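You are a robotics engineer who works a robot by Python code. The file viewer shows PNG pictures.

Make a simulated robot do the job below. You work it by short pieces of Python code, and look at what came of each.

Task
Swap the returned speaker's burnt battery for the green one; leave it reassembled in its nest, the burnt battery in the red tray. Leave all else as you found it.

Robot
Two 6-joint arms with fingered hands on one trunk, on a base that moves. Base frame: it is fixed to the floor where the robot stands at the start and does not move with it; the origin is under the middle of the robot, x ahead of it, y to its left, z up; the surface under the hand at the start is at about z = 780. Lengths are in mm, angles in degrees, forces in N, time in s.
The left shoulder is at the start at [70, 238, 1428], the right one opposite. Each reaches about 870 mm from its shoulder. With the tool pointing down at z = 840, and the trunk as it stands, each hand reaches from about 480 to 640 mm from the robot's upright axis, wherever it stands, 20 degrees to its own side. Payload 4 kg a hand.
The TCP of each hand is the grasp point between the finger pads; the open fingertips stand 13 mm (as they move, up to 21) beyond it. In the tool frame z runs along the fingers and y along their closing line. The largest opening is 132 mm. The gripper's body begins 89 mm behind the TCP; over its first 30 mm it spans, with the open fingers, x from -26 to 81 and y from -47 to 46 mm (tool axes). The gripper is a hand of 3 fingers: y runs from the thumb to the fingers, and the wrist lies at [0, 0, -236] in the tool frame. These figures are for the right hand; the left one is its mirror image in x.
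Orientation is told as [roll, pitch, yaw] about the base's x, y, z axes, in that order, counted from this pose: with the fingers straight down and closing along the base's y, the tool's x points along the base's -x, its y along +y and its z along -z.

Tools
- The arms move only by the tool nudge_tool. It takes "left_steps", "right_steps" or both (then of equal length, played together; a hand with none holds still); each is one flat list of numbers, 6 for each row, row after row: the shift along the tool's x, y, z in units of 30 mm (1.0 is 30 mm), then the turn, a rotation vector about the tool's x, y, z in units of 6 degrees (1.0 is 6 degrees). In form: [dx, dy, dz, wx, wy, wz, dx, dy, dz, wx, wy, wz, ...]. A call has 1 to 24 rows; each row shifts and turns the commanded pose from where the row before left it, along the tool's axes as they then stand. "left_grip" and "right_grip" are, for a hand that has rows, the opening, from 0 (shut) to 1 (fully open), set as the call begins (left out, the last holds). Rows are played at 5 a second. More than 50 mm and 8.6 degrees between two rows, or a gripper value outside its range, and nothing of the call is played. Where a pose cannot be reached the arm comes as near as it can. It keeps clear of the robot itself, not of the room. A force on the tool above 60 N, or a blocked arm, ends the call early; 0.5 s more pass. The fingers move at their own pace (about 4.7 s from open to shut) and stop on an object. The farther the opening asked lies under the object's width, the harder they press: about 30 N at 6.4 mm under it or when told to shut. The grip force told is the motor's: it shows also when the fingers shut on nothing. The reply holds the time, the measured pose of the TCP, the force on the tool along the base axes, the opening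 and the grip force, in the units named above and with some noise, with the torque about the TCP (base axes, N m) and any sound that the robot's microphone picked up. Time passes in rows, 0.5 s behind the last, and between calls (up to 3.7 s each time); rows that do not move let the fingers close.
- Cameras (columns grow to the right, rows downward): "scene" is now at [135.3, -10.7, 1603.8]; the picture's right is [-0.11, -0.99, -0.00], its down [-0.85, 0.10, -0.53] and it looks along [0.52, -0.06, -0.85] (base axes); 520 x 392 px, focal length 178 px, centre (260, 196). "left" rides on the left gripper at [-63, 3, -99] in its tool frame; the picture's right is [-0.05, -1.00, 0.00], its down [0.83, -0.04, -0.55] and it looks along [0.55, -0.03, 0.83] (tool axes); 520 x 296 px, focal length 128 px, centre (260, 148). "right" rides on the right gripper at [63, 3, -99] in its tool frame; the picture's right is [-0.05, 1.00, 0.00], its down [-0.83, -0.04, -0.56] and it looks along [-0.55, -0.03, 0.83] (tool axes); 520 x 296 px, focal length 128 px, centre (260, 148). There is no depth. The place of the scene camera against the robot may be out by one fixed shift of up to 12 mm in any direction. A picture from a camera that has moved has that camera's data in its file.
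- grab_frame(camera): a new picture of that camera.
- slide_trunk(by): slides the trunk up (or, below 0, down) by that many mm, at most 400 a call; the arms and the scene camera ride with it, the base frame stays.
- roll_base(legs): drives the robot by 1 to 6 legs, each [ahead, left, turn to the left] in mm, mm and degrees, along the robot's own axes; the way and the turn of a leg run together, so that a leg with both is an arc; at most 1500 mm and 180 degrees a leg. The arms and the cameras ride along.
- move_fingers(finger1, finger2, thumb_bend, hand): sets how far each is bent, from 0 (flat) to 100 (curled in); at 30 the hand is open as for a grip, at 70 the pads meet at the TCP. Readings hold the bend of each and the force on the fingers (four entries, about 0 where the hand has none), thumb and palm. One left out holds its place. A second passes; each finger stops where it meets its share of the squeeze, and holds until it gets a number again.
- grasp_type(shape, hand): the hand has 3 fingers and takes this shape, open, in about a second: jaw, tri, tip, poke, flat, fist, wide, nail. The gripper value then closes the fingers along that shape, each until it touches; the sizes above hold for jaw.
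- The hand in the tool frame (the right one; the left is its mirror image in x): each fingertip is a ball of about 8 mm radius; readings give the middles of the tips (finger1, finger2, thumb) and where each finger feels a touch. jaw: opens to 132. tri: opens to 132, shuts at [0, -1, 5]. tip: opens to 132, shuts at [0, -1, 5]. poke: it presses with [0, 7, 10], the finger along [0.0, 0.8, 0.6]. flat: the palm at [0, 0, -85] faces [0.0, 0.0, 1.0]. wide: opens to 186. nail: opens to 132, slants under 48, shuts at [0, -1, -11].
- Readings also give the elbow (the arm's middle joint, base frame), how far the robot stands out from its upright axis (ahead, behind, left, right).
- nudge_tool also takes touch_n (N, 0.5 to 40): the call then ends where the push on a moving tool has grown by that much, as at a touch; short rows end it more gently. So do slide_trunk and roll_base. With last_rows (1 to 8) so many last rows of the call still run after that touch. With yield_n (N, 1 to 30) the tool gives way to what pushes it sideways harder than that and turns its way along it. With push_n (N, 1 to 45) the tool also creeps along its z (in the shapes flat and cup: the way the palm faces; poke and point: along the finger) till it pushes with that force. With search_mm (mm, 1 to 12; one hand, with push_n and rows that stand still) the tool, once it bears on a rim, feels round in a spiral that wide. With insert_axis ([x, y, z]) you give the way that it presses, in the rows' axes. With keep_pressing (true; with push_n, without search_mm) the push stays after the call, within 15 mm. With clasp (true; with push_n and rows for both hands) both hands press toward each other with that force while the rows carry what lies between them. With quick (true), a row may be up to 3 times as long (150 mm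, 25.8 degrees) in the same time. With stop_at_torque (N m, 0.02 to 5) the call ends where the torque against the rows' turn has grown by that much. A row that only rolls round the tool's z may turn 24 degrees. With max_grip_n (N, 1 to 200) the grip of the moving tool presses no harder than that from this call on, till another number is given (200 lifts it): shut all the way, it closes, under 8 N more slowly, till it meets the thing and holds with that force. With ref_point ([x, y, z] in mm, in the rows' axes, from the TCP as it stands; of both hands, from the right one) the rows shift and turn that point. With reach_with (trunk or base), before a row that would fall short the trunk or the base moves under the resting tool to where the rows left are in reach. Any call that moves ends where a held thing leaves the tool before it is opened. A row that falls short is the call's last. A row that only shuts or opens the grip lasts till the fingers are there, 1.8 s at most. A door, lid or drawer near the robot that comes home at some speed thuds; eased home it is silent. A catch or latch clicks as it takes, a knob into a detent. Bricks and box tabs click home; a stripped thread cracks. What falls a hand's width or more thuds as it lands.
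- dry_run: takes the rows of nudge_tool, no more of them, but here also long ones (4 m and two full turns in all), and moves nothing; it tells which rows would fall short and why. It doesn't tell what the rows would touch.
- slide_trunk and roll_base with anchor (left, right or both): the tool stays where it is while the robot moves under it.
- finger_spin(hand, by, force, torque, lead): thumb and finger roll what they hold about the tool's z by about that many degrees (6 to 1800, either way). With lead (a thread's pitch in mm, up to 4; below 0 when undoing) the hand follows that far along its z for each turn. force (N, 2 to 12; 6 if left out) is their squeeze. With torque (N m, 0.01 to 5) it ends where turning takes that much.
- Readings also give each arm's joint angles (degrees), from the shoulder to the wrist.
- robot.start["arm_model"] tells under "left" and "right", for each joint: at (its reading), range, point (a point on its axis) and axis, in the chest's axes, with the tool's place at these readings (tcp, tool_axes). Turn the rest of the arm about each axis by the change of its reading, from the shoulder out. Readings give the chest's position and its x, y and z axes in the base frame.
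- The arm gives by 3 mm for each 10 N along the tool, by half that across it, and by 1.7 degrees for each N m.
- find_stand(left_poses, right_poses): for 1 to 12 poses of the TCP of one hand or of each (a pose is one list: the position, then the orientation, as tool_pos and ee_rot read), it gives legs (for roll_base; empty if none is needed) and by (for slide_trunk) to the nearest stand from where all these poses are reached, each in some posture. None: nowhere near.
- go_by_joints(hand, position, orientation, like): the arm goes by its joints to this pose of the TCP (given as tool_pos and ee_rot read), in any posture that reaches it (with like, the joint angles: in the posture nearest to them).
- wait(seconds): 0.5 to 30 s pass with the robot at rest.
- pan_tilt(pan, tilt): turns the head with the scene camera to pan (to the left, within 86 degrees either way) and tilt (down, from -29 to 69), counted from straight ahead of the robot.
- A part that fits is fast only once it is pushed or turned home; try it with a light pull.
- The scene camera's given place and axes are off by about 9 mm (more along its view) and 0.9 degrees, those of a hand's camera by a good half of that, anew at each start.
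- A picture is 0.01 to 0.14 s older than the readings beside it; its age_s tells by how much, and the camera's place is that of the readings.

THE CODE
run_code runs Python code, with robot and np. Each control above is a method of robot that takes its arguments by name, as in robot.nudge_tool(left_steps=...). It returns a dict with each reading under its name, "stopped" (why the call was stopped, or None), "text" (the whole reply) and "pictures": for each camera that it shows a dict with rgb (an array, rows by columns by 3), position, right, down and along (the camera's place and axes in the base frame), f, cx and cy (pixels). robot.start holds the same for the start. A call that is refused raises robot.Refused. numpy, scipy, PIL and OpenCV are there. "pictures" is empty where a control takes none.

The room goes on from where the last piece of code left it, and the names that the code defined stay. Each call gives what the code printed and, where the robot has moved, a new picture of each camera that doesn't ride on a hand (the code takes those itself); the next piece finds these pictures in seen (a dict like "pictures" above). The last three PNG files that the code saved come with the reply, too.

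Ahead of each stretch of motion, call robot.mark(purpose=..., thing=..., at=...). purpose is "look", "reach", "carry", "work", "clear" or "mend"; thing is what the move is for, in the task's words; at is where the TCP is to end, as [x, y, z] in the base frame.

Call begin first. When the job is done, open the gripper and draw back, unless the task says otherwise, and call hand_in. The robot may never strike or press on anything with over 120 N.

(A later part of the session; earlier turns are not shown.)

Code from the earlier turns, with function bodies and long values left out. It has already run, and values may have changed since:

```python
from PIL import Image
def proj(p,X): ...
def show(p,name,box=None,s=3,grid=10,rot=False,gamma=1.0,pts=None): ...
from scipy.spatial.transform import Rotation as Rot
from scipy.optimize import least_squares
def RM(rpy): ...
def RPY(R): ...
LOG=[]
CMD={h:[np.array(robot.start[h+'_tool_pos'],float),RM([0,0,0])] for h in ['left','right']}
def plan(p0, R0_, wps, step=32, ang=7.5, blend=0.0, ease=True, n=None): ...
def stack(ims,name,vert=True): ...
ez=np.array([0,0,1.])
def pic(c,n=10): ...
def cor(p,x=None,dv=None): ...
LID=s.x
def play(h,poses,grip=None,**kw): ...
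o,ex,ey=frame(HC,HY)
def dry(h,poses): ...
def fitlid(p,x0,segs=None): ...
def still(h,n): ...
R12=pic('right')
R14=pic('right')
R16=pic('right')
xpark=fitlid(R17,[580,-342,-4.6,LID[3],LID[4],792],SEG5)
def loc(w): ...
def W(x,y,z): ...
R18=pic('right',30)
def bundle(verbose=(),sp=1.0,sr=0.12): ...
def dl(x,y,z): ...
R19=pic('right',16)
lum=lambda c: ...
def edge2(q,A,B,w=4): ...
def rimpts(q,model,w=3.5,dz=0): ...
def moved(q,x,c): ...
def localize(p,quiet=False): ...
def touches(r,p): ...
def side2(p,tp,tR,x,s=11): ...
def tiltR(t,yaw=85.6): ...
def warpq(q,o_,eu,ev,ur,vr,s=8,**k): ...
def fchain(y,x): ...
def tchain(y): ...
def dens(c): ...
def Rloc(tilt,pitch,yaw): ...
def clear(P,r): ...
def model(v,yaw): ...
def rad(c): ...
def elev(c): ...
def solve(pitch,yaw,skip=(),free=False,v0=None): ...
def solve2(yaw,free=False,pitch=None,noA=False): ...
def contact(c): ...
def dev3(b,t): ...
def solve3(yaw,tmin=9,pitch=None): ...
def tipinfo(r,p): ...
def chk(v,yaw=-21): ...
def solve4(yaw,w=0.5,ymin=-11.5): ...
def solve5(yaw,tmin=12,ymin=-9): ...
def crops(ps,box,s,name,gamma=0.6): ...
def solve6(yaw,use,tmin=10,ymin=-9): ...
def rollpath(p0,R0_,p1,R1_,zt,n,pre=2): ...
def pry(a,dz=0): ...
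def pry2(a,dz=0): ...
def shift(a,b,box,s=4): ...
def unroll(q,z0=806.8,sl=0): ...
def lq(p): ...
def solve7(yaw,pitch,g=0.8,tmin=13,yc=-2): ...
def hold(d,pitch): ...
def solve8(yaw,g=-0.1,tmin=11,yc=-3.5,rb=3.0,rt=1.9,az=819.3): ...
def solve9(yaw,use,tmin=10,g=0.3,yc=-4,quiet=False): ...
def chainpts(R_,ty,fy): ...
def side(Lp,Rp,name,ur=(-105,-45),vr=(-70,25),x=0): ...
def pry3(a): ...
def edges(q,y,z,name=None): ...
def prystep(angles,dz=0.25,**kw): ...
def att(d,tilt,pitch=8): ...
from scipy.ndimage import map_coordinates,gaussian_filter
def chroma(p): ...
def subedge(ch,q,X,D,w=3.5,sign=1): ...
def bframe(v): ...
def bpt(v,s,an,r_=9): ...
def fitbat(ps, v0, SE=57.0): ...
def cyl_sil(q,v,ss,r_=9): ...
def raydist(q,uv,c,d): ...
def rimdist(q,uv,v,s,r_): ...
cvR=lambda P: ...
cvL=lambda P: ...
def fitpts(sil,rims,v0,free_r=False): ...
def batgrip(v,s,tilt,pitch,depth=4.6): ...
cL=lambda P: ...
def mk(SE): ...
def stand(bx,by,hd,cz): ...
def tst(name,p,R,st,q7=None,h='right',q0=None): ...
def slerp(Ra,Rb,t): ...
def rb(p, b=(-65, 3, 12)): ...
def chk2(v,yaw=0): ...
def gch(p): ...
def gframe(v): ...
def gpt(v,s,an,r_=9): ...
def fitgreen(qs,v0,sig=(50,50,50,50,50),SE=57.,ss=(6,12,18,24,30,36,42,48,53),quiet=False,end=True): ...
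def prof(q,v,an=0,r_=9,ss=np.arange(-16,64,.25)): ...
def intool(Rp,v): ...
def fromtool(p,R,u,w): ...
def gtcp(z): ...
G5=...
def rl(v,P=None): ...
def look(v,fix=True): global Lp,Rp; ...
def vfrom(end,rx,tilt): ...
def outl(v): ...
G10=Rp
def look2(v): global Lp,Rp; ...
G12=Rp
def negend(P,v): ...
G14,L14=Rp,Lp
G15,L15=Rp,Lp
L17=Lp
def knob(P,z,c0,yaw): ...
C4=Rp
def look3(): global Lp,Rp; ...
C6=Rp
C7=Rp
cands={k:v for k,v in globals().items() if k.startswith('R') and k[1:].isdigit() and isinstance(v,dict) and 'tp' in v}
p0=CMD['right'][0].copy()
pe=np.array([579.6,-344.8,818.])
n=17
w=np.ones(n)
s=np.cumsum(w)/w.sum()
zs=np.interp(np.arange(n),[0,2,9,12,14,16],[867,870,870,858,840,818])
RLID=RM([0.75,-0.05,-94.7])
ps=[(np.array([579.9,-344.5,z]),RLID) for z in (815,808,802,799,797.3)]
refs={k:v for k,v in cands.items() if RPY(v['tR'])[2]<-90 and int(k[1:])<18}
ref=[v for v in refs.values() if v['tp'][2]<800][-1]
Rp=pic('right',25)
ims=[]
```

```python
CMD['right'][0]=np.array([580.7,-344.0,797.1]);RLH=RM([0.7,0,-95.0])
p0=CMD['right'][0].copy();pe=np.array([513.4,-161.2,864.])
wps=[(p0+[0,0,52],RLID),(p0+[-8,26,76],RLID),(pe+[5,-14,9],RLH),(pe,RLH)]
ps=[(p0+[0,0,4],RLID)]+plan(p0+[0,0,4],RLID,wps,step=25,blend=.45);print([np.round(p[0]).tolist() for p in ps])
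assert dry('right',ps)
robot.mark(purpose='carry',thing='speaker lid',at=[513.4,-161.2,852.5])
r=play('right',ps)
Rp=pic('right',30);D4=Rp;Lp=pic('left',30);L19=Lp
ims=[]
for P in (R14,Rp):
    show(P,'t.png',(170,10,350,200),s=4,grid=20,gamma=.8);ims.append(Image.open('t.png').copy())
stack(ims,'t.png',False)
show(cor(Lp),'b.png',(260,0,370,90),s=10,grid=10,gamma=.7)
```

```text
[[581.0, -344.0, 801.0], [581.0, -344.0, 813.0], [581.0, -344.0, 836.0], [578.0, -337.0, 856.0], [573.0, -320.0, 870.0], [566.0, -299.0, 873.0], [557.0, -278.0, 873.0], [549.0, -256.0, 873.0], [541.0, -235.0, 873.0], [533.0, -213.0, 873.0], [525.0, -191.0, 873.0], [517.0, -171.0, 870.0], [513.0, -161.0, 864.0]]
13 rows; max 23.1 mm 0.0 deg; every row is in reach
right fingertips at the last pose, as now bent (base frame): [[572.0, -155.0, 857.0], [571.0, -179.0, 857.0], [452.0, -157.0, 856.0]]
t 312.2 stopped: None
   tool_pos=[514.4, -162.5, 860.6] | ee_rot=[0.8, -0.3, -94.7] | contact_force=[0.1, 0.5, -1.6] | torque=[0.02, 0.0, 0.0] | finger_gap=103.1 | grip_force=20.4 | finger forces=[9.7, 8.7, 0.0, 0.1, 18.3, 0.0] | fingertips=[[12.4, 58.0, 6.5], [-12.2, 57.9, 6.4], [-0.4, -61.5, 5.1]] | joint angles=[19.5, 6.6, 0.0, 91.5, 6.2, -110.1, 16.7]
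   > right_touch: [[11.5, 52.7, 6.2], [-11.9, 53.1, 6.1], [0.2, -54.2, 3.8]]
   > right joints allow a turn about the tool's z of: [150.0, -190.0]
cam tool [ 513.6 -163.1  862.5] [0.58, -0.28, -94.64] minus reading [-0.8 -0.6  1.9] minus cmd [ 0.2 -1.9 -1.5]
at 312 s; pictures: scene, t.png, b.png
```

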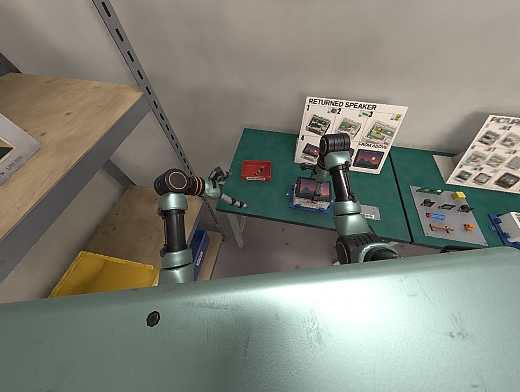

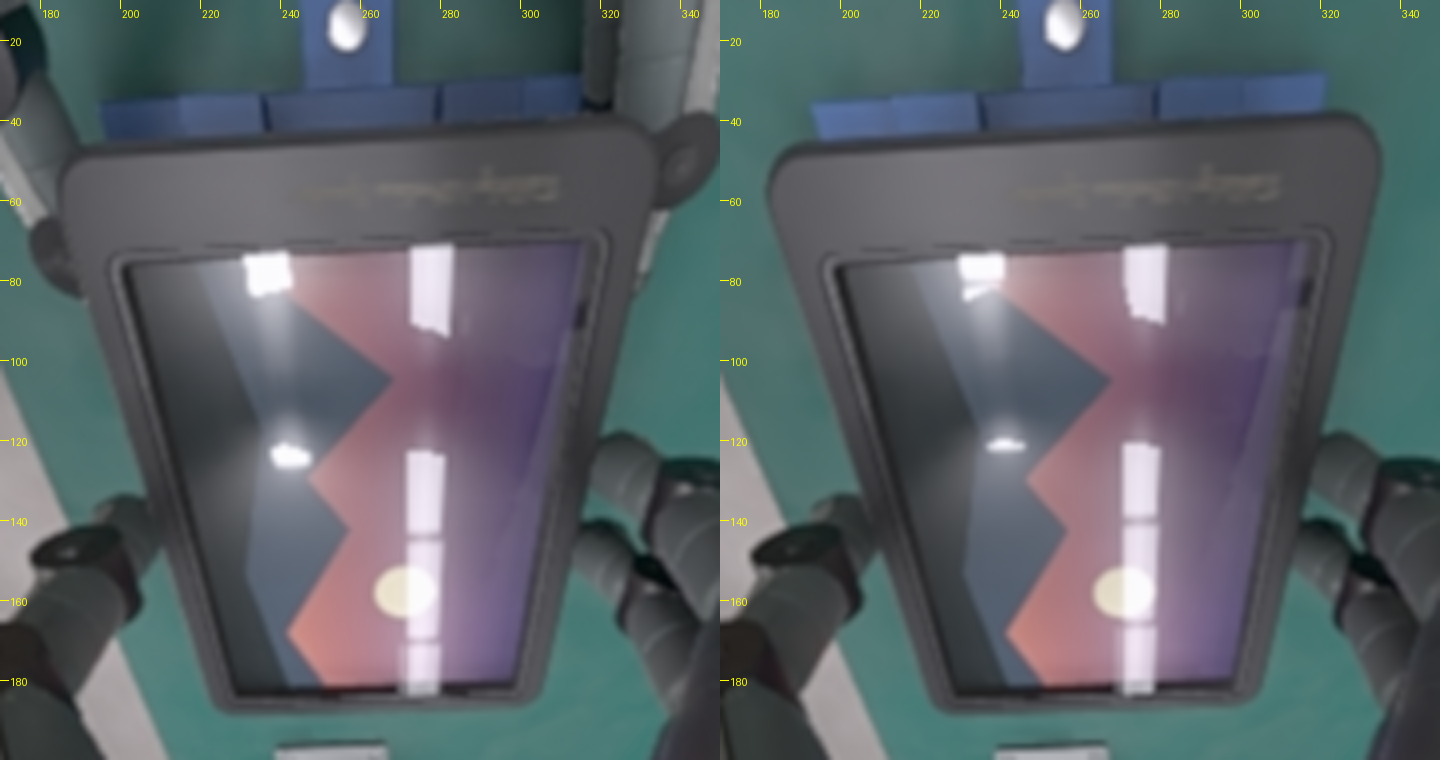

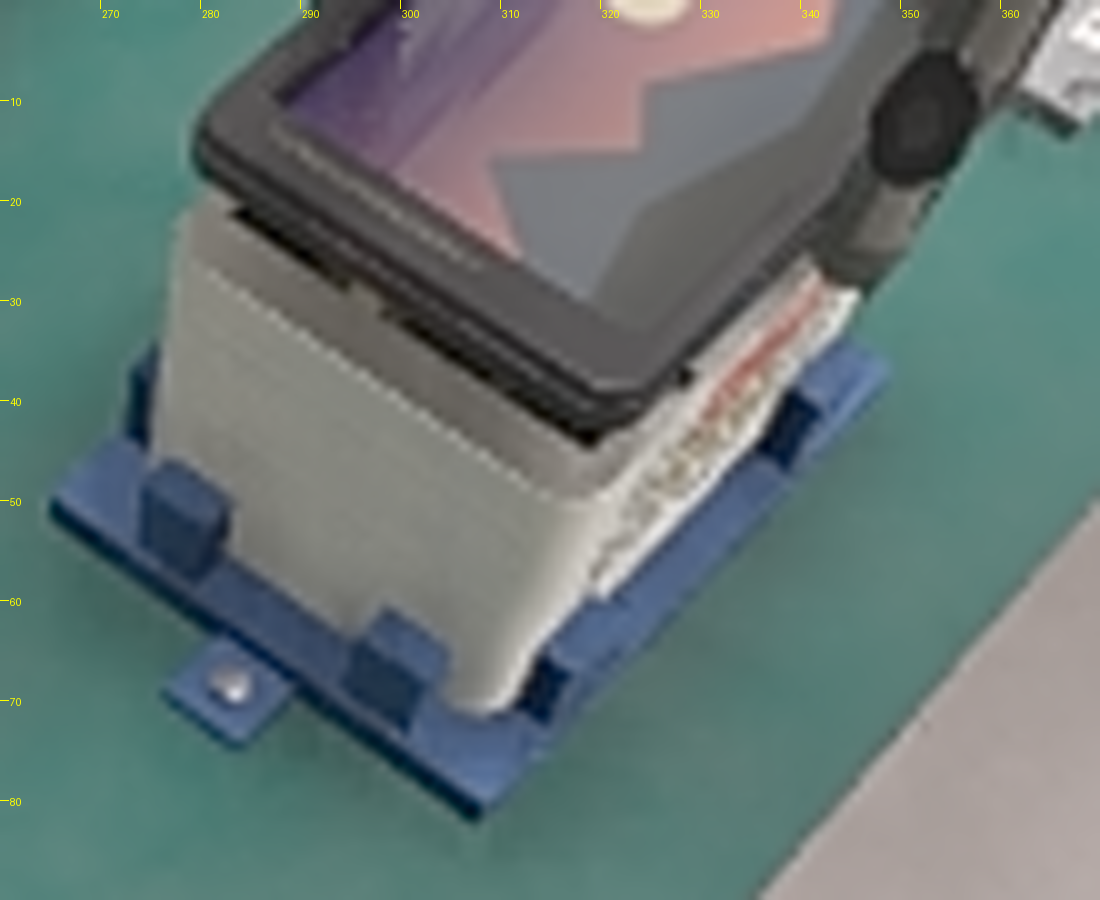

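```python
def blue(q,z,ur,vr):
    eu,ev=np.meshgrid(np.arange(*ur,.25),np.arange(*vr,.25));X=W(0,0,z)+eu[...,None]*ex+ev[...,None]*ey
    uv=proj(q,X.reshape(-1,3));a=np.asarray(q['rgb']).astype(float)+5;ch=(a[...,2]-a[...,1])/(a[...,2]+a[...,1])
    return map_coordinates(ch,[uv[:,1]-.5,uv[:,0]-.5],order=3,mode='nearest').reshape(eu.shape),eu[0],ev[:,0]
def e1(p,t):
    g=abs(np.gradient(p));g=np.clip(g-.4*g.max(),0,None);return (g*t).sum()/g.sum()
def nestpos(q,sg):
    out=[]
    for x in (-45,45):
        b,u,v=blue(q,789,(x-5,x+5),tuple(sorted((sg*82,sg*97))));out.append(e1(b.mean(1),v))
    for x in (-12,12):
        b,u,v=blue(q,789,(x-6,x+6),tuple(sorted((sg*93,sg*97))));out.append(e1(b.mean(0),u))
    return np.round([np.mean(out[2:]),np.mean(out[:2]),np.degrees((out[1]-out[0])/90),out[3]-out[2]],2).tolist()
print('R18',nestpos(R18['q'],-1),'C7',nestpos(C7['q'],-1),'C4',nestpos(C4['q'],-1))
print('R14',nestpos(cor(R14),1),'D4',nestpos(cor(D4),1),'R12',nestpos(cor(R12),1))
for P in (R12,R14,D4):
    x=np.array(LID,float);x[5]=P['tp'][2]-2;x[:2]=P['tp'][:2]+[0,2];x=fitlid(P,x);print('   local',loc(np.r_[x[:2],x[5]]),loc(P['tp']))
```

```text
R18 [0.53, -88.08, -0.22, 23.97] C7 [1.86, -87.31, -0.03, 24.67] C4 [1.99, -88.98, -0.42, 23.52]
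R14 [1.28, 88.76, -0.27, 24.81] D4 [0.03, 87.31, 0.04, 24.76] R12 [0.84, 87.66, -0.11, 24.65]
lid [513.24, -161.46, -4.69, 849.79] rms 0.50 tcp-lid [0.61, -1.25, 2.28]
   local [ -0.1  -2.1 849.8] [  0.6  -3.3 852.1]
lid [514.11, -161.18, -5.01, 860.48] rms 0.69 tcp-lid [-0.07, -0.82, 2.78]
   local [  0.8  -1.7 860.5] [  0.8  -2.5 863.3]
lid [513.13, -160.83, -4.73, 860.6] rms 0.24 tcp-lid [0.44, -2.29, 1.88]
   local [ -0.2  -1.5 860.6] [  0.4  -3.7 862.5]
at 312 s; pictures: none, as the robot has not moved
```

```python
CMD['right'][0]=np.array([513.8,-162.9,862.2]);p0=CMD['right'][0].copy();RLH2=RM([0.7,0.15,-95.05])
ps=[(p0+dl(-1.2*u,-.1*u,-h),RLH2) for u,h in ((.8,1.5),(1,4),(1,7),(1,9.5),(1,12),(1,14))]
r=play('right',ps,touch_n=5)
def look4():
    global Rp,Lp
    Rp=pic('right',30);Lp=pic('left',30);ims=[]
    for P in (R12,Rp):
        show(P,'t.png',(170,10,350,200),s=4,grid=20,gamma=.8);ims.append(Image.open('t.png').copy())
    stack(ims,'t.png',False);show(cor(Lp),'b.png',(260,0,370,90),s=10,grid=10,gamma=.7)
look4();D5=Rp
```

```text
t 313.6 stopped: stopped in row 5 (right hand): the force on the tool changed by as much as was asked; the commanded pose now lies on the row's line, as far along as the tool got
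   tool_pos=[511.5, -163.2, 857.5] | ee_rot=[0.7, -0.3, -94.8] | contact_force=[1.6, -0.3, -0.1] | torque=[-0.02, 0.08, 0.03] | finger_gap=100.7 | grip_force=20.1 | finger forces=[10.5, 8.6, 0.0, 0.1, 18.6, 0.0] | fingertips=[[12.7, 58.8, 4.8], [-12.2, 57.9, 6.4], [-0.1, -60.7, 3.7]] | joint angles=[19.1, 6.4, 0.0, 91.3, 6.1, -109.7, 16.7]
   > right_touch: [[12.1, 52.6, 5.2], [-11.7, 52.7, 6.0], [-0.4, -55.8, 2.0]]
   > right joints allow a turn about the tool's z of: [150.0, -190.0]
   > stopped in row 5 (right hand): the force on the tool changed by as much as was asked; the commanded pose now lies on the row's line, as far along as the tool got
sync [ 513.2 -162.4  858.1] [0.46, -0.28, -94.73]
cam tool [ 513.2 -162.4  858.1] [0.46, -0.28, -94.73] minus reading [1.7 0.8 0.6] minus cmd [ 0. -0. -0.]
at 314 s; pictures: scene, t.png, b.png
```

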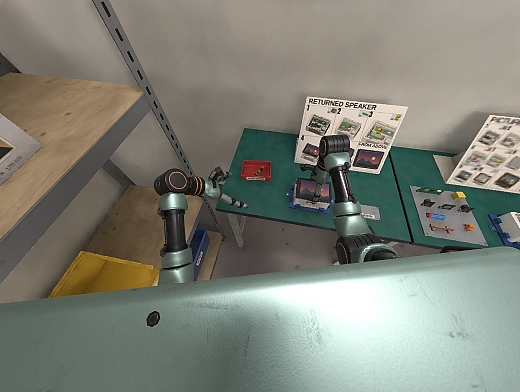

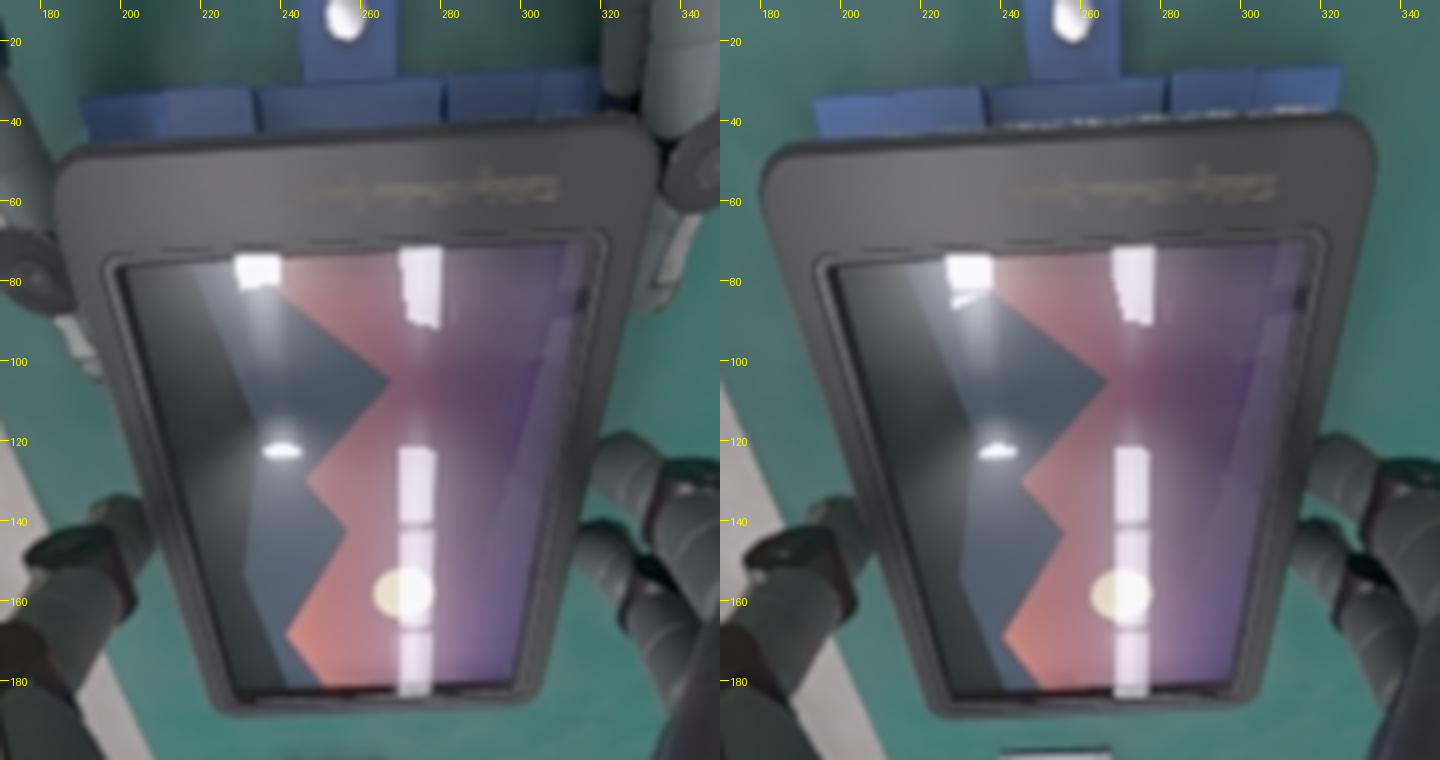

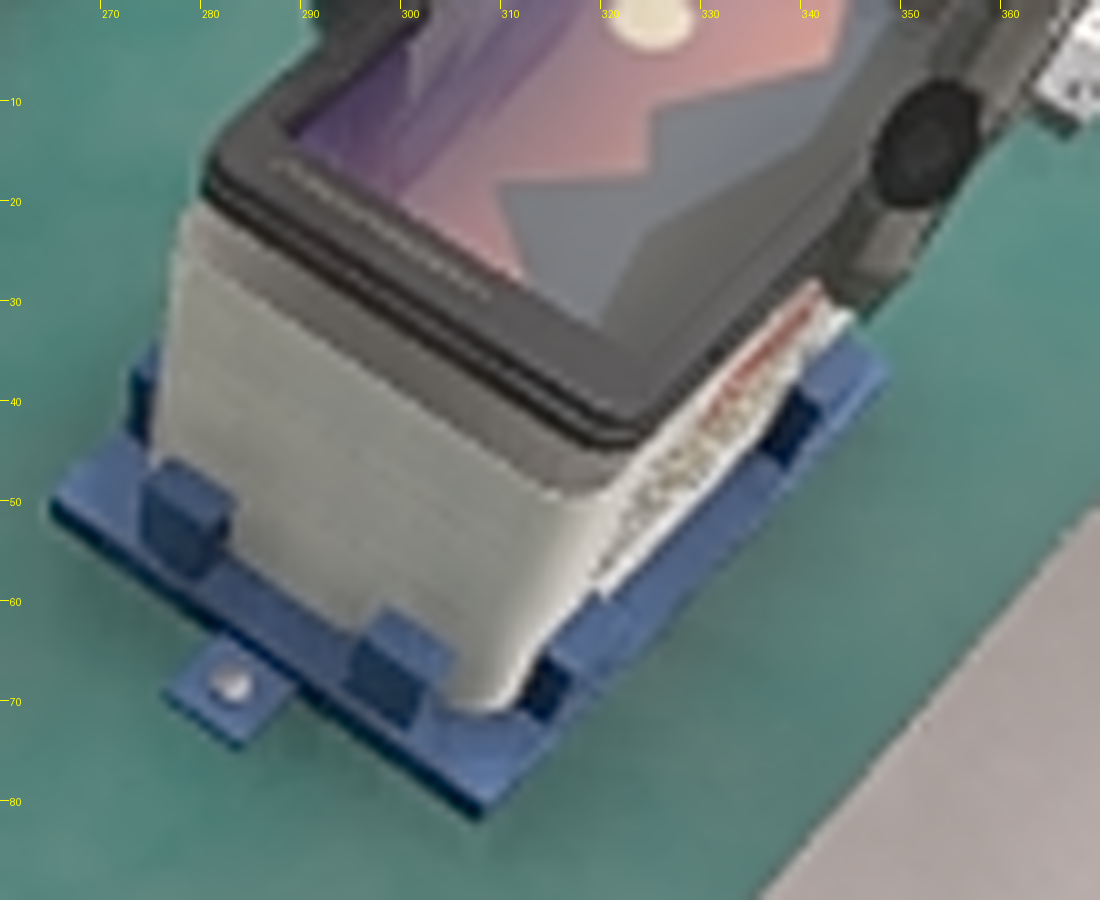

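```python
p0=CMD['right'][0].copy()
ps=[(p0+dl(1.25*u,1.2*u,-h),RLH2) for u,h in ((.8,-.4),(1,0),(1,2.5),(1,5),(1,7.5),(1,10))]
r=play('right',ps,touch_n=5)
look4();D6=Rp
```

```text
t 315.1 stopped: stopped in row 5 (right hand): the force on the tool changed by as much as was asked; the commanded pose now lies on the row's line, as far along as the tool got
   tool_pos=[514.1, -161.0, 855.9] | ee_rot=[0.4, 0.1, -94.9] | contact_force=[-0.4, 0.2, -1.9] | torque=[-0.01, -0.01, 0.01] | finger_gap=100.7 | grip_force=20.4 | finger forces=[9.9, 8.7, 0.1, 0.0, 18.6, 0.0] | fingertips=[[12.7, 58.8, 4.8], [-12.2, 57.9, 6.4], [-1.3, -61.6, 3.9]] | joint angles=[19.5, 6.4, 0.0, 90.7, 6.4, -109.5, 16.9]
   > right_touch: [[11.5, 51.7, 4.7], [-11.3, 52.1, 6.3], [0.1, -56.2, 2.2]]
   > right joints allow a turn about the tool's z of: [150.0, -190.0]
   > stopped in row 5 (right hand): the force on the tool changed by as much as was asked; the commanded pose now lies on the row's line, as far along as the tool got
sync [ 514.8 -161.2  856.8] [0.32, 0.11, -94.96]
cam tool [ 514.8 -161.2  856.8] [0.32, 0.11, -94.96] minus reading [ 0.7 -0.2  0.9] minus cmd [0. 0. 0.]
at 315 s; pictures: scene, t.png, b.png
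```

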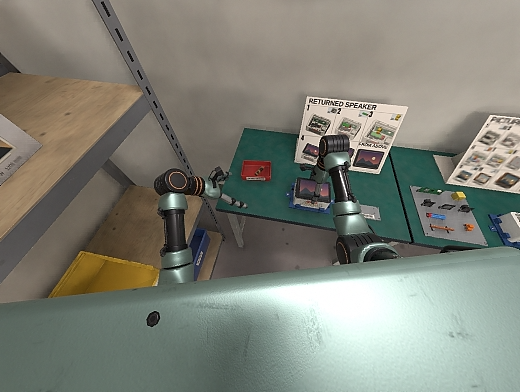

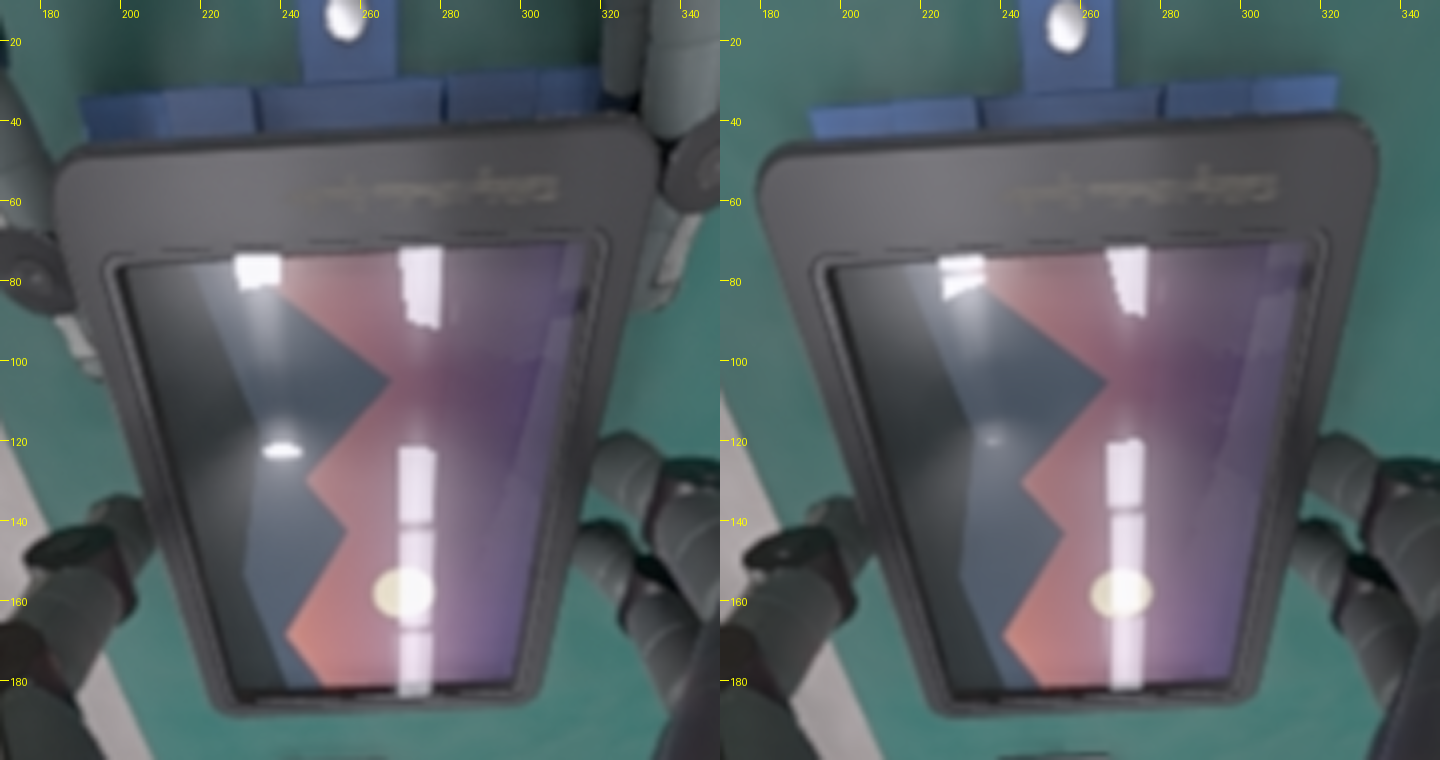

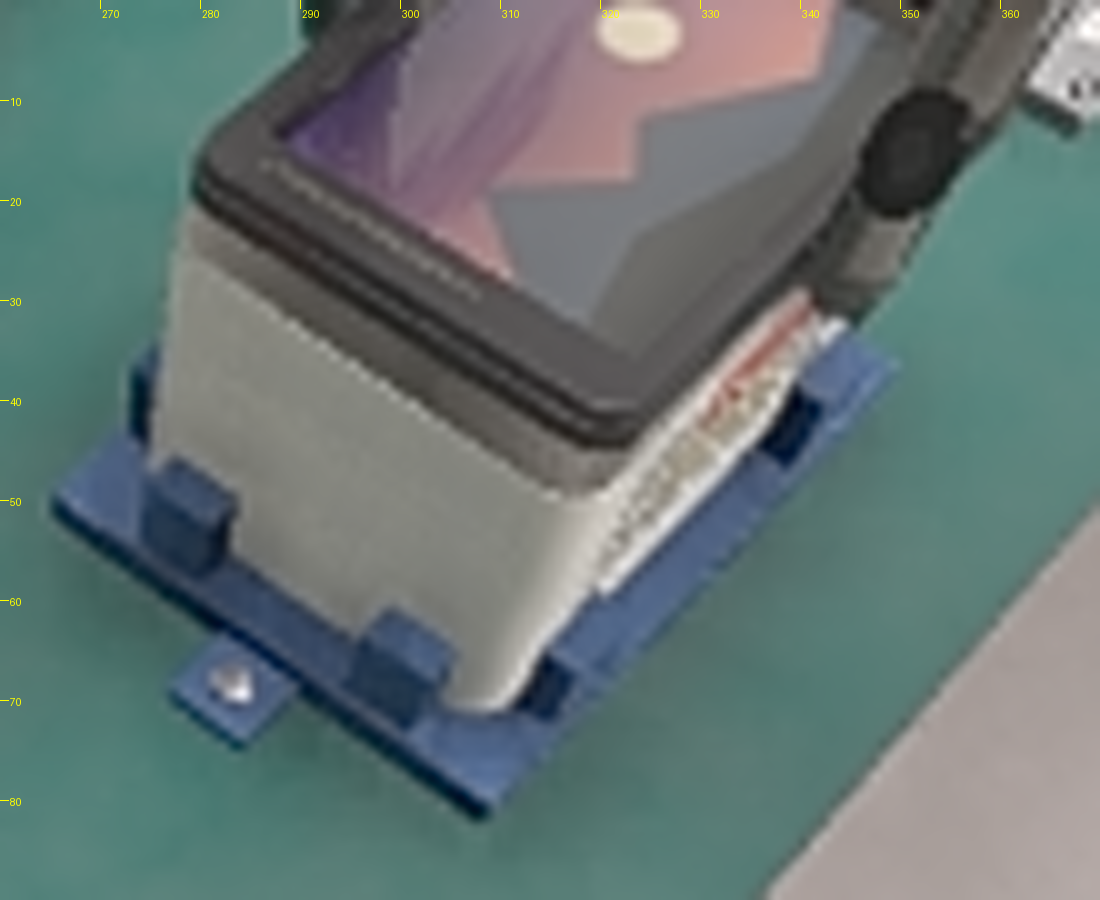

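```python
def samp(q,X):
    uv=proj(q,X);a=np.asarray(q['rgb']).astype(float)
    return np.stack([map_coordinates(a[...,k],[uv[:,1]-.5,uv[:,0]-.5],order=1,mode='nearest') for k in range(3)],1)
def grid(rs,z,st=1.):
    out=[]
    for (x0,x1,y0,y1) in rs:
        u,v=np.meshgrid(np.arange(x0,x1,st),np.arange(y0,y1,st));out.append(np.c_[u.ravel(),v.ravel(),np.full(u.size,z)])
    return np.vstack(out)
def toW(Lc): return W(0,0,0)+np.outer(Lc[:,0],ex)+np.outer(Lc[:,1],ey)+np.outer(Lc[:,2],ez)
def align(qa,qb,Lc,feat,x0=(0,0,0,0),free=(0,1,2,3),c=None):
    A=feat(samp(qa,toW(Lc)));A=(A-A.mean(0))/A.std(0);c=Lc.mean(0) if c is None else np.array(c,float);x=np.array(x0,float)
    def f(y):
        x[list(free)]=y;M=Rot.from_euler('z',x[3],degrees=True).apply(Lc-c)+c+x[:3];B=feat(samp(qb,toW(M)));B=(B-B.mean(0))/B.std(0);return (A-B).ravel()
    s=least_squares(f,x[list(free)].copy()+.01,diff_step=None,x_scale=1,loss='soft_l1',f_scale=.5,jac=lambda y:np.stack([(f(y+.15*e)-f(y-.15*e))/.3 for e in np.eye(len(y))],1));x[list(free)]=s.x;return np.round(x,2).tolist(),round(float(s.fun.std()),2)
fb=lambda a:((a[:,2]-a[:,1])/(a[:,2]+a[:,1]+10))[:,None]
fc=lambda a:np.c_[(a[:,0]-a[:,1]),(a[:,2]-a[:,1])]/(a.sum(1)+10)[:,None]
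NR=grid([(-70,70,-98,-85),(-18,18,-116,-98)],789);NL=grid([(-55,55,84,96),(-18,18,96,108)],789);LT_=grid([(-42,42,-62,52)],850.3,1.5)
print('nest (right end) seen from housing, now vs R18:',align(R18['q'],C7['q'],NR,fb,free=(0,1,3)),align(R19['q'],C6['q'],NR,fb,free=(0,1,3)),align(R18['q'],R19['q'],NR,fb,free=(0,1,3)))
for nm,P in (('R14',R14),('D4',D4),('D5',D5),('D6',D6)):
    dz=P['tp'][2]-R12['tp'][2]
    n_,e=align(cor(R12),cor(P),NL,fb,free=(0,1,3),c=(0,90,789));l_,e2=align(cor(R12),cor(P),LT_,fc,x0=(0,0,dz,0),c=(0,0,850))
    print(nm,'nest',n_,e,'lid',l_,e2,'lid-nest at left end: x %.2f y %.2f'%(l_[0]-np.radians(l_[3])*90-n_[0],l_[1]-n_[1]))
```

```text
nest (right end) seen from housing, now vs R18: ([1.44, 1.11, 0.0, -0.22], 0.51) ([3.23, 2.82, 0.0, -1.0], 1.36) ([2.71, -1.42, 0.0, 1.68], 1.4)
R14 nest [0.49, 0.98, 0.0, -0.2] 0.09 lid [0.93, 1.06, 11.53, -0.34] 0.13 lid-nest at left end: x 0.97 y 0.08
D4 nest [-0.82, -0.28, 0.0, 0.14] 0.1 lid [0.02, 0.26, 11.07, 0.03] 0.07 lid-nest at left end: x 0.79 y 0.54
D5 nest [0.63, 1.01, 0.0, 0.14] 0.09 lid [-1.69, 0.48, 7.03, 0.08] 0.06 lid-nest at left end: x -2.45 y -0.53
D6 nest [1.0, 0.71, 0.0, 0.0] 0.09 lid [-0.45, 1.53, 4.56, 0.05] 0.16 lid-nest at left end: x -1.53 y 0.82
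at 315 s; pictures: none, as the robot has not moved
```

```python
ims=[warpq(P['q'],W(0,0,789),ex,ey,(-75,75),(-120,-70),7) for P in (R18,C7,C4)];stack(ims,'a.png')
NR2=grid([(-55,55,-97,-84),(-18,18,-108,-97)],789)
for nm,P in (('C7',C7),('C4',C4),('G5',G5),('G10',G10),('G12',G12),('G14',G14),('G15',G15)):
    print(nm,align(R18['q'],P['q'],NR2,fb,free=(0,1,3),c=(0,-90,789)))
Lc={k:v for k,v in globals().items() if k[0]=='L' and isinstance(v,dict) and v.get('cam')=='left'}
print([(k,np.round(v['tp']).tolist()) for k,v in Lc.items()])
# static left camera: housing's left wall/rim motion between L17 (before clamp) and now
show(cor(L17),'t.png',(265,10,335,85),s=9,grid=10,gamma=.7);i1=Image.open('t.png').copy()
show(cor(Lp),'t.png',(265,10,335,85),s=9,grid=10,gamma=.7);stack([i1,Image.open('t.png').copy()],'t.png',False)
```

```text
C7 ([1.5, 1.15, 0.0, -0.33], 0.5)
C4 ([1.34, -0.74, 0.0, 0.23], 0.44)
G5 ([1.17, 2.23, 0.0, -0.47], 0.76)
G10 ([0.62, -2.51, 0.0, 6.38], 1.04)
G12 ([0.84, -0.27, 0.0, 1.38], 1.1)
G14 ([0.23, -2.87, 0.0, 5.96], 1.03)
G15 ([0.84, 0.23, 0.0, 1.13], 1.09)
Traceback (most recent call last):
  File "code200", line 7, in <module>
    print([(k,np.round(v['tp']).tolist()) for k,v in Lc.items()])
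                       ~^^^^^^
KeyError: 'tp'
at 315 s; pictures: a.png
```

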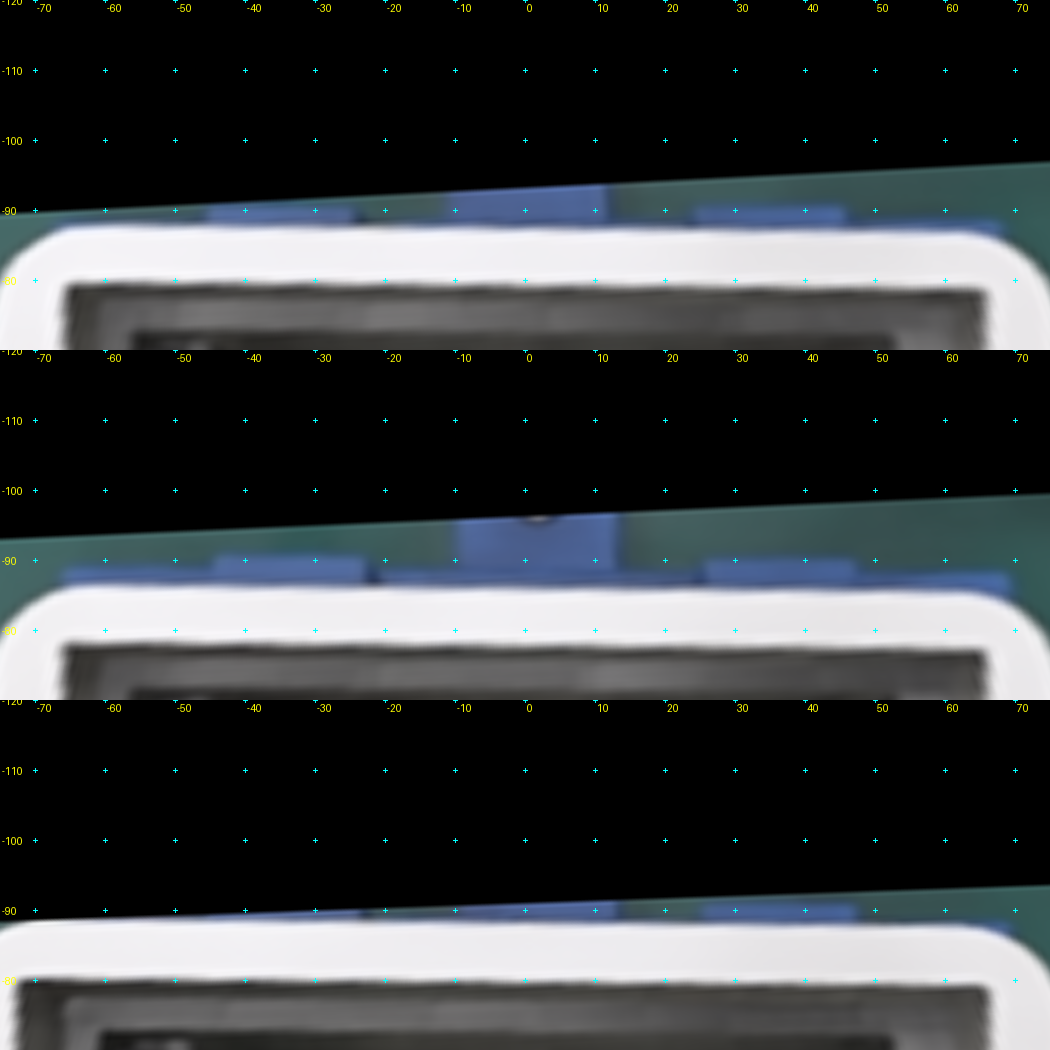

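```python
L20=Lp
p0=CMD['right'][0].copy()
ps=[(p0+dl(*d),RLH2) for d in [(.15,-.7,0),(.25,-1.0,-.8),(.25,-1.0,-3),(.25,-.9,-5.5),(.25,-.8,-8),(.25,-.8,-10)]]
r=play('right',ps,touch_n=7)
look4();D7=Rp
def lidrel(P):
    dz=P['tp'][2]-R12['tp'][2]
    n_,e=align(cor(R12),cor(P),NL,fb,free=(0,1,3),c=(0,90,789));l_,e2=align(cor(R12),cor(P),LT_,fc,x0=(0,0,dz,0),c=(0,0,850))
    print('nest',n_,e,'lid',l_,e2,'lid-nest at left end: x %.2f y %.2f'%(l_[0]-np.radians(l_[3])*90-n_[0],l_[1]-n_[1]))
lidrel(Rp)
```

```text
t 316.5 stopped: None
   tool_pos=[514.4, -161.5, 850.7] | ee_rot=[1.3, 0.3, -94.8] | contact_force=[1.7, 0.2, 5.2] | torque=[-0.01, -0.03, 0.06] | finger_gap=100.7 | grip_force=20.2 | finger forces=[10.2, 9.2, 0.0, 0.0, 17.9, 0.0] | fingertips=[[12.7, 58.8, 4.8], [-12.2, 57.9, 6.4], [-0.1, -60.7, 4.2]] | joint angles=[18.8, 6.4, 0.0, 90.3, 6.3, -107.7, 16.8]
   > right_touch: [[11.8, 52.2, 5.2], [-12.6, 52.1, 6.0], [0.1, -56.2, 3.3]]
   > right joints allow a turn about the tool's z of: [150.0, -190.0]
cam tool [ 514.7 -160.7  850.2] [1.08, 0.19, -94.94] minus reading [ 0.3  0.8 -0.5] minus cmd [-0.3  1.2  3.5]
nest [0.32, 1.45, 0.0, 0.0] 0.1 lid [-0.13, 2.04, -0.52, -0.18] 0.06 lid-nest at left end: x -0.17 y 0.59
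at 317 s; pictures: scene, t.png, b.png
```

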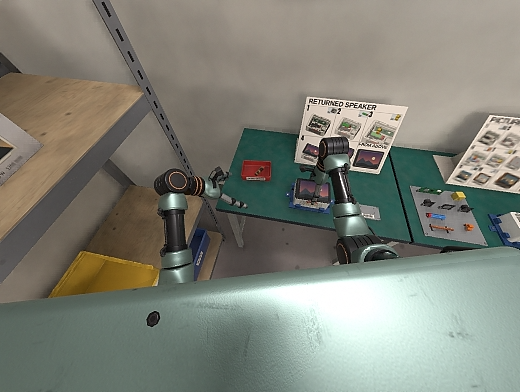

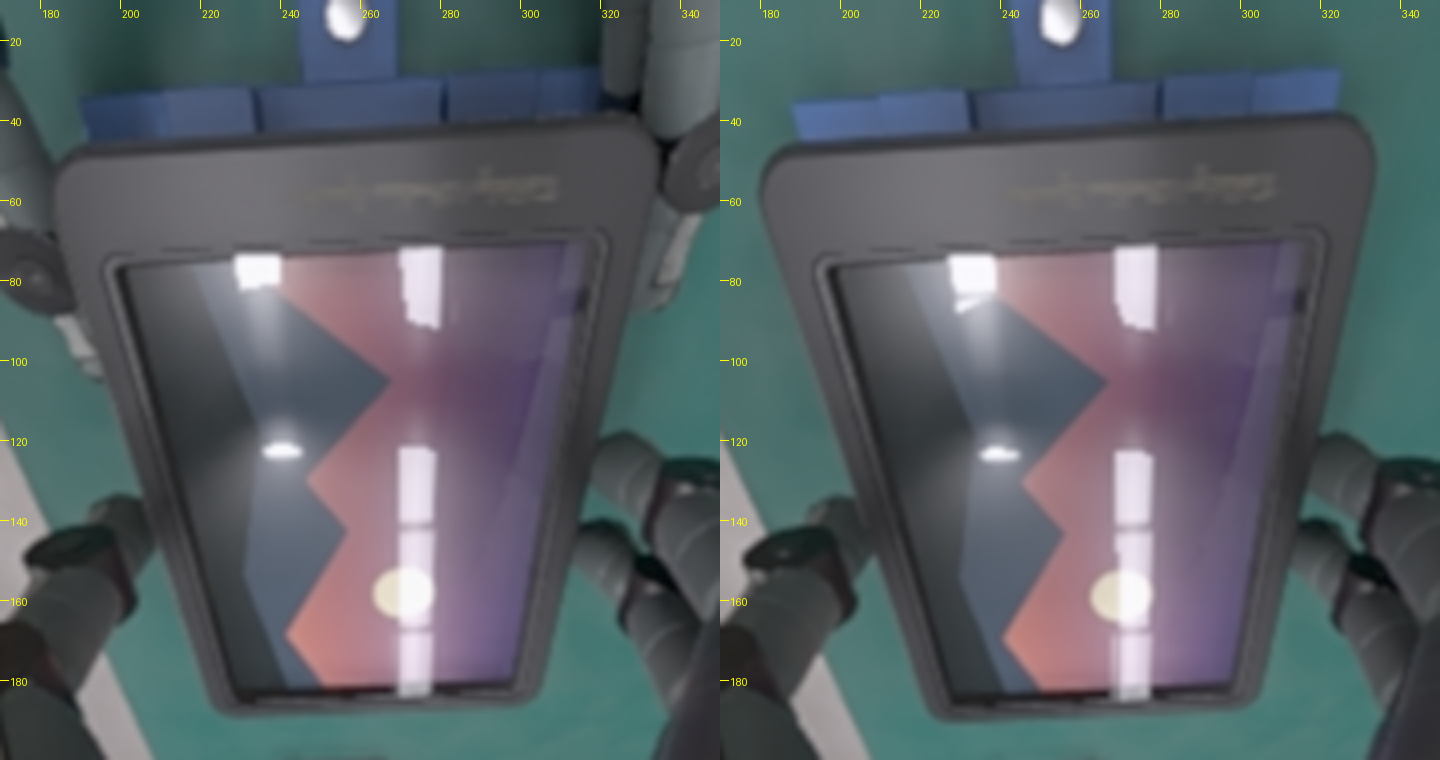

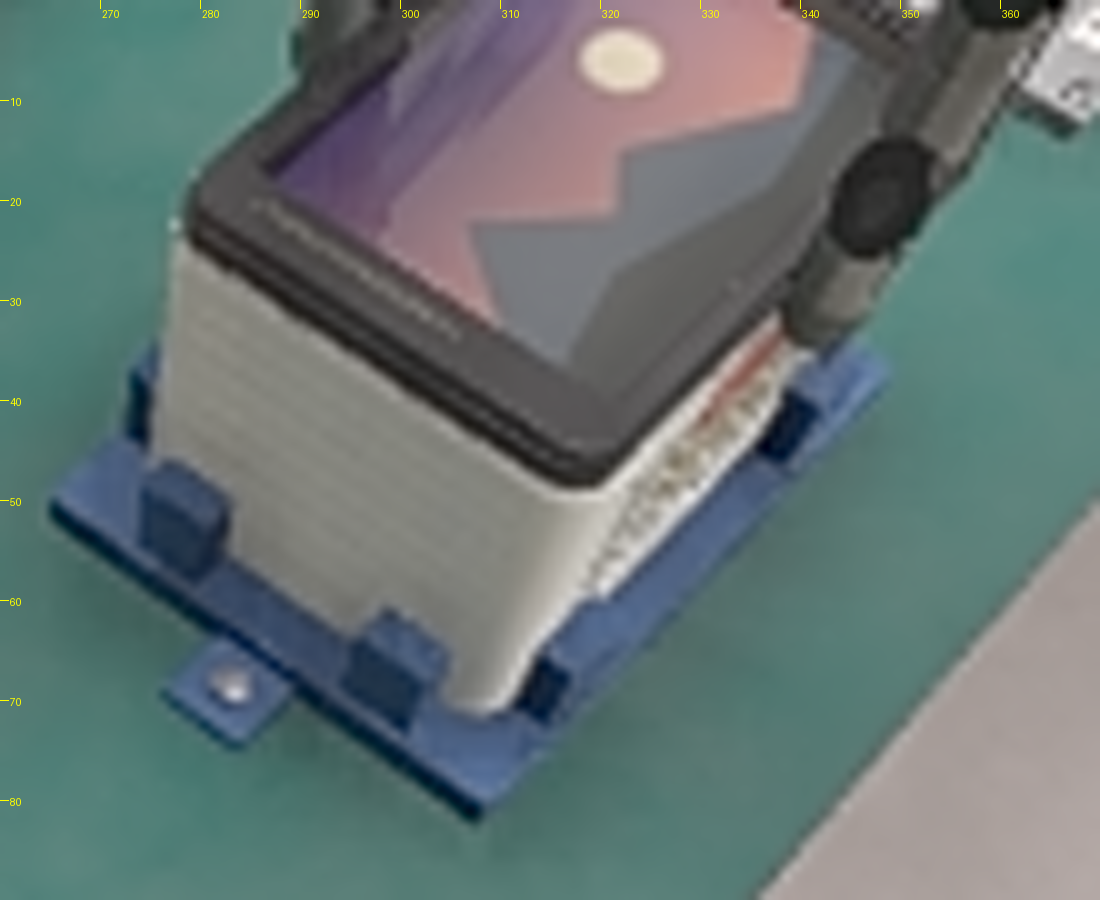

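```python
robot.mark(purpose='work',thing='speaker lid',at=[514.5,-161,850])
p0=CMD['right'][0].copy()
ps=[(p0+dl(.3,0,-h),RLH2) for h in (1.5,3,4.5,6)]
r=play('right',ps)
look4();D8=Rp;lidrel(Rp)
```

```text
t 317.6 stopped: None
   tool_pos=[514.0, -161.9, 848.2] | ee_rot=[1.4, 0.3, -94.8] | contact_force=[-0.1, -1.1, 12.3] | torque=[-0.03, 0.06, -0.04] | finger_gap=100.6 | grip_force=20.2 | finger forces=[9.5, 9.2, 0.0, 0.0, 18.5, 0.1] | fingertips=[[12.7, 58.8, 4.8], [-12.2, 57.9, 6.4], [0.0, -62.2, 3.8]] | joint angles=[19.0, 6.4, 0.0, 89.6, 6.2, -107.1, 16.7]
   > right_touch: [[11.9, 51.6, 5.4], [-12.1, 52.0, 5.9], [0.0, -55.9, 3.3]]
   > right joints allow a turn about the tool's z of: [150.0, -180.0]
   > heard: snap
cam tool [ 515.1 -161.3  848.5] [1.18, 0.21, -94.84] minus reading [1.1 0.6 0.3] minus cmd [-0.3  0.7  7.8]
nest [-0.31, 0.56, 0.0, 0.05] 0.1 lid [0.13, 1.41, -1.44, -0.04] 0.06 lid-nest at left end: x 0.50 y 0.85
at 318 s; pictures: scene, t.png, b.png
```

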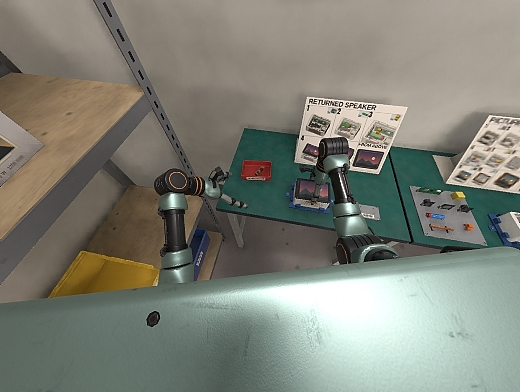

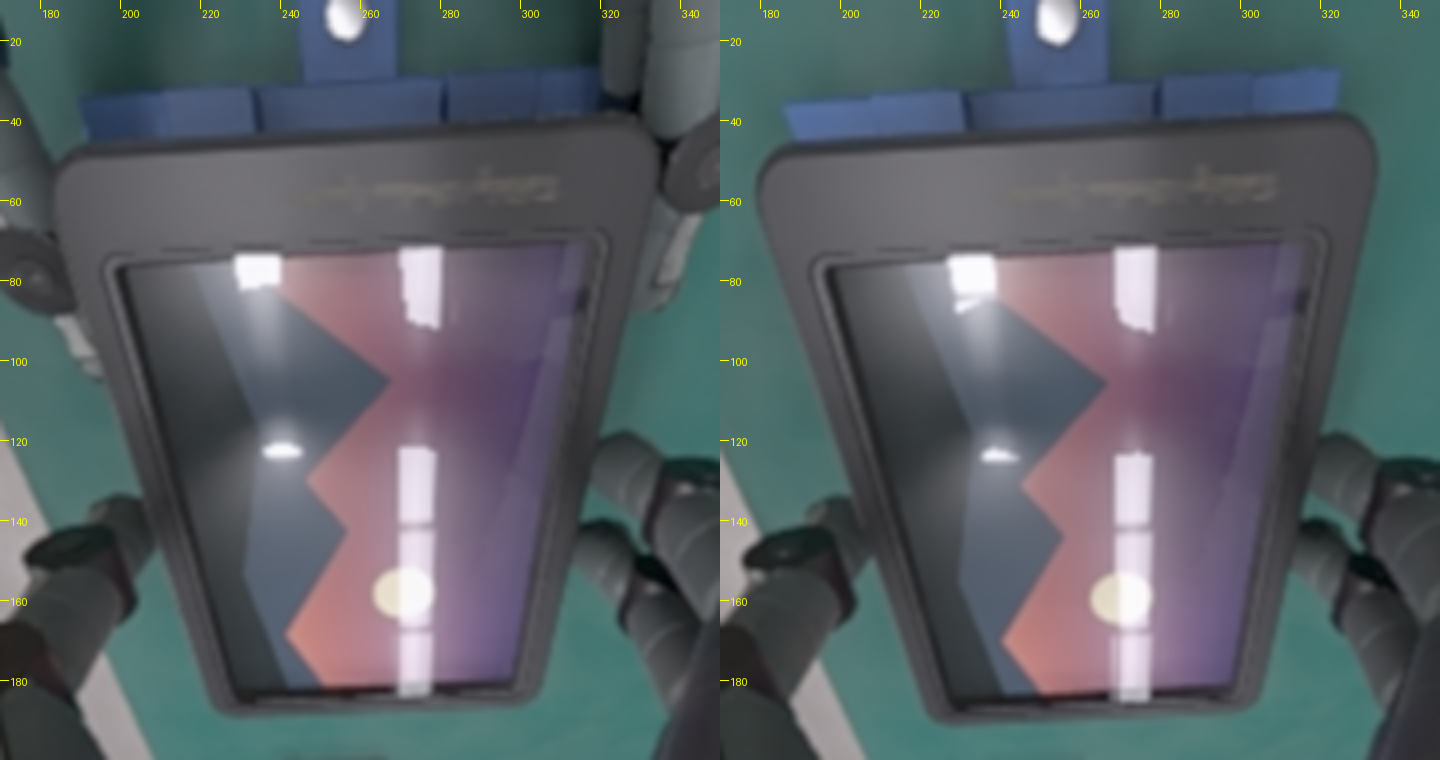

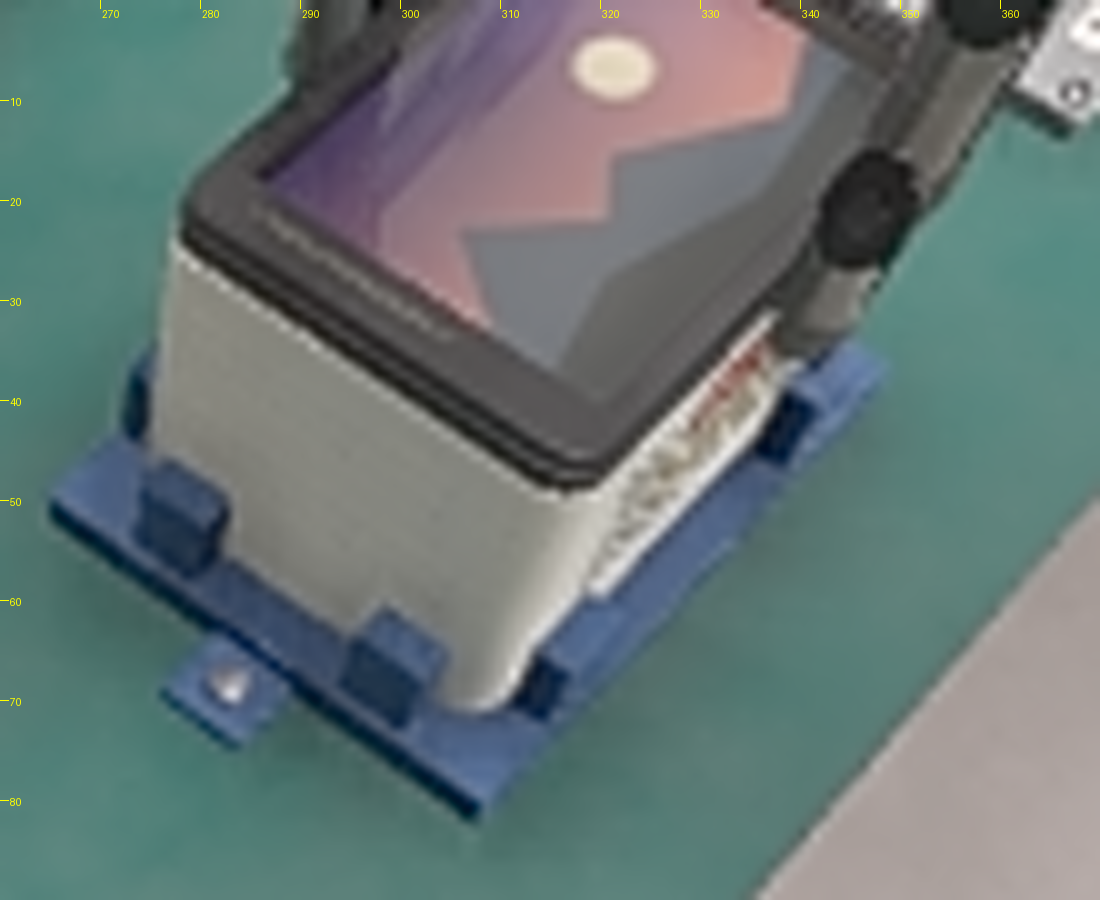

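```python
L21=Lp
p0=CMD['right'][0].copy();print(p0)
ps=[(np.r_[p0[:2],z],RLH2) for z in (845,849,851.5,851.5,851.5,851.5)]
r=play('right',ps)
look4();D9=Rp;lidrel(Rp)
```

```text
[ 515.3 -162.   840.8]
t 318.8 stopped: None
   tool_pos=[514.0, -162.3, 850.0] | ee_rot=[1.0, 0.2, -94.9] | contact_force=[1.1, -1.1, -5.0] | torque=[-0.04, -0.05, 0.04] | finger_gap=100.7 | grip_force=19.9 | finger forces=[9.8, 9.5, 0.0, 0.1, 17.8, 0.0] | fingertips=[[12.7, 58.8, 4.8], [-12.2, 57.9, 6.4], [0.0, -62.2, 3.8]] | joint angles=[18.7, 6.5, 0.0, 90.6, 6.3, -108.0, 16.8]
   > left_mean force: [0.26, 0.13, 0.07]
   > right_mean force: [2.01, 0.54, -4.28]
   > right_touch: [[11.8, 52.7, 5.2], [-10.7, 51.5, 6.6], [0.4, -56.2, 2.7]]
   > right joints allow a turn about the tool's z of: [150.0, -190.0]
cam tool [ 515.  -162.3  850.6] [0.92, 0.2, -94.95] minus reading [ 1.  -0.   0.6] minus cmd [-0.3 -0.3 -0.9]
nest [0.54, 0.92, 0.0, -0.05] 0.1 lid [0.54, 0.72, -0.4, -0.21] 0.07 lid-nest at left end: x 0.33 y -0.20
at 319 s; pictures: scene, t.png, b.png
```

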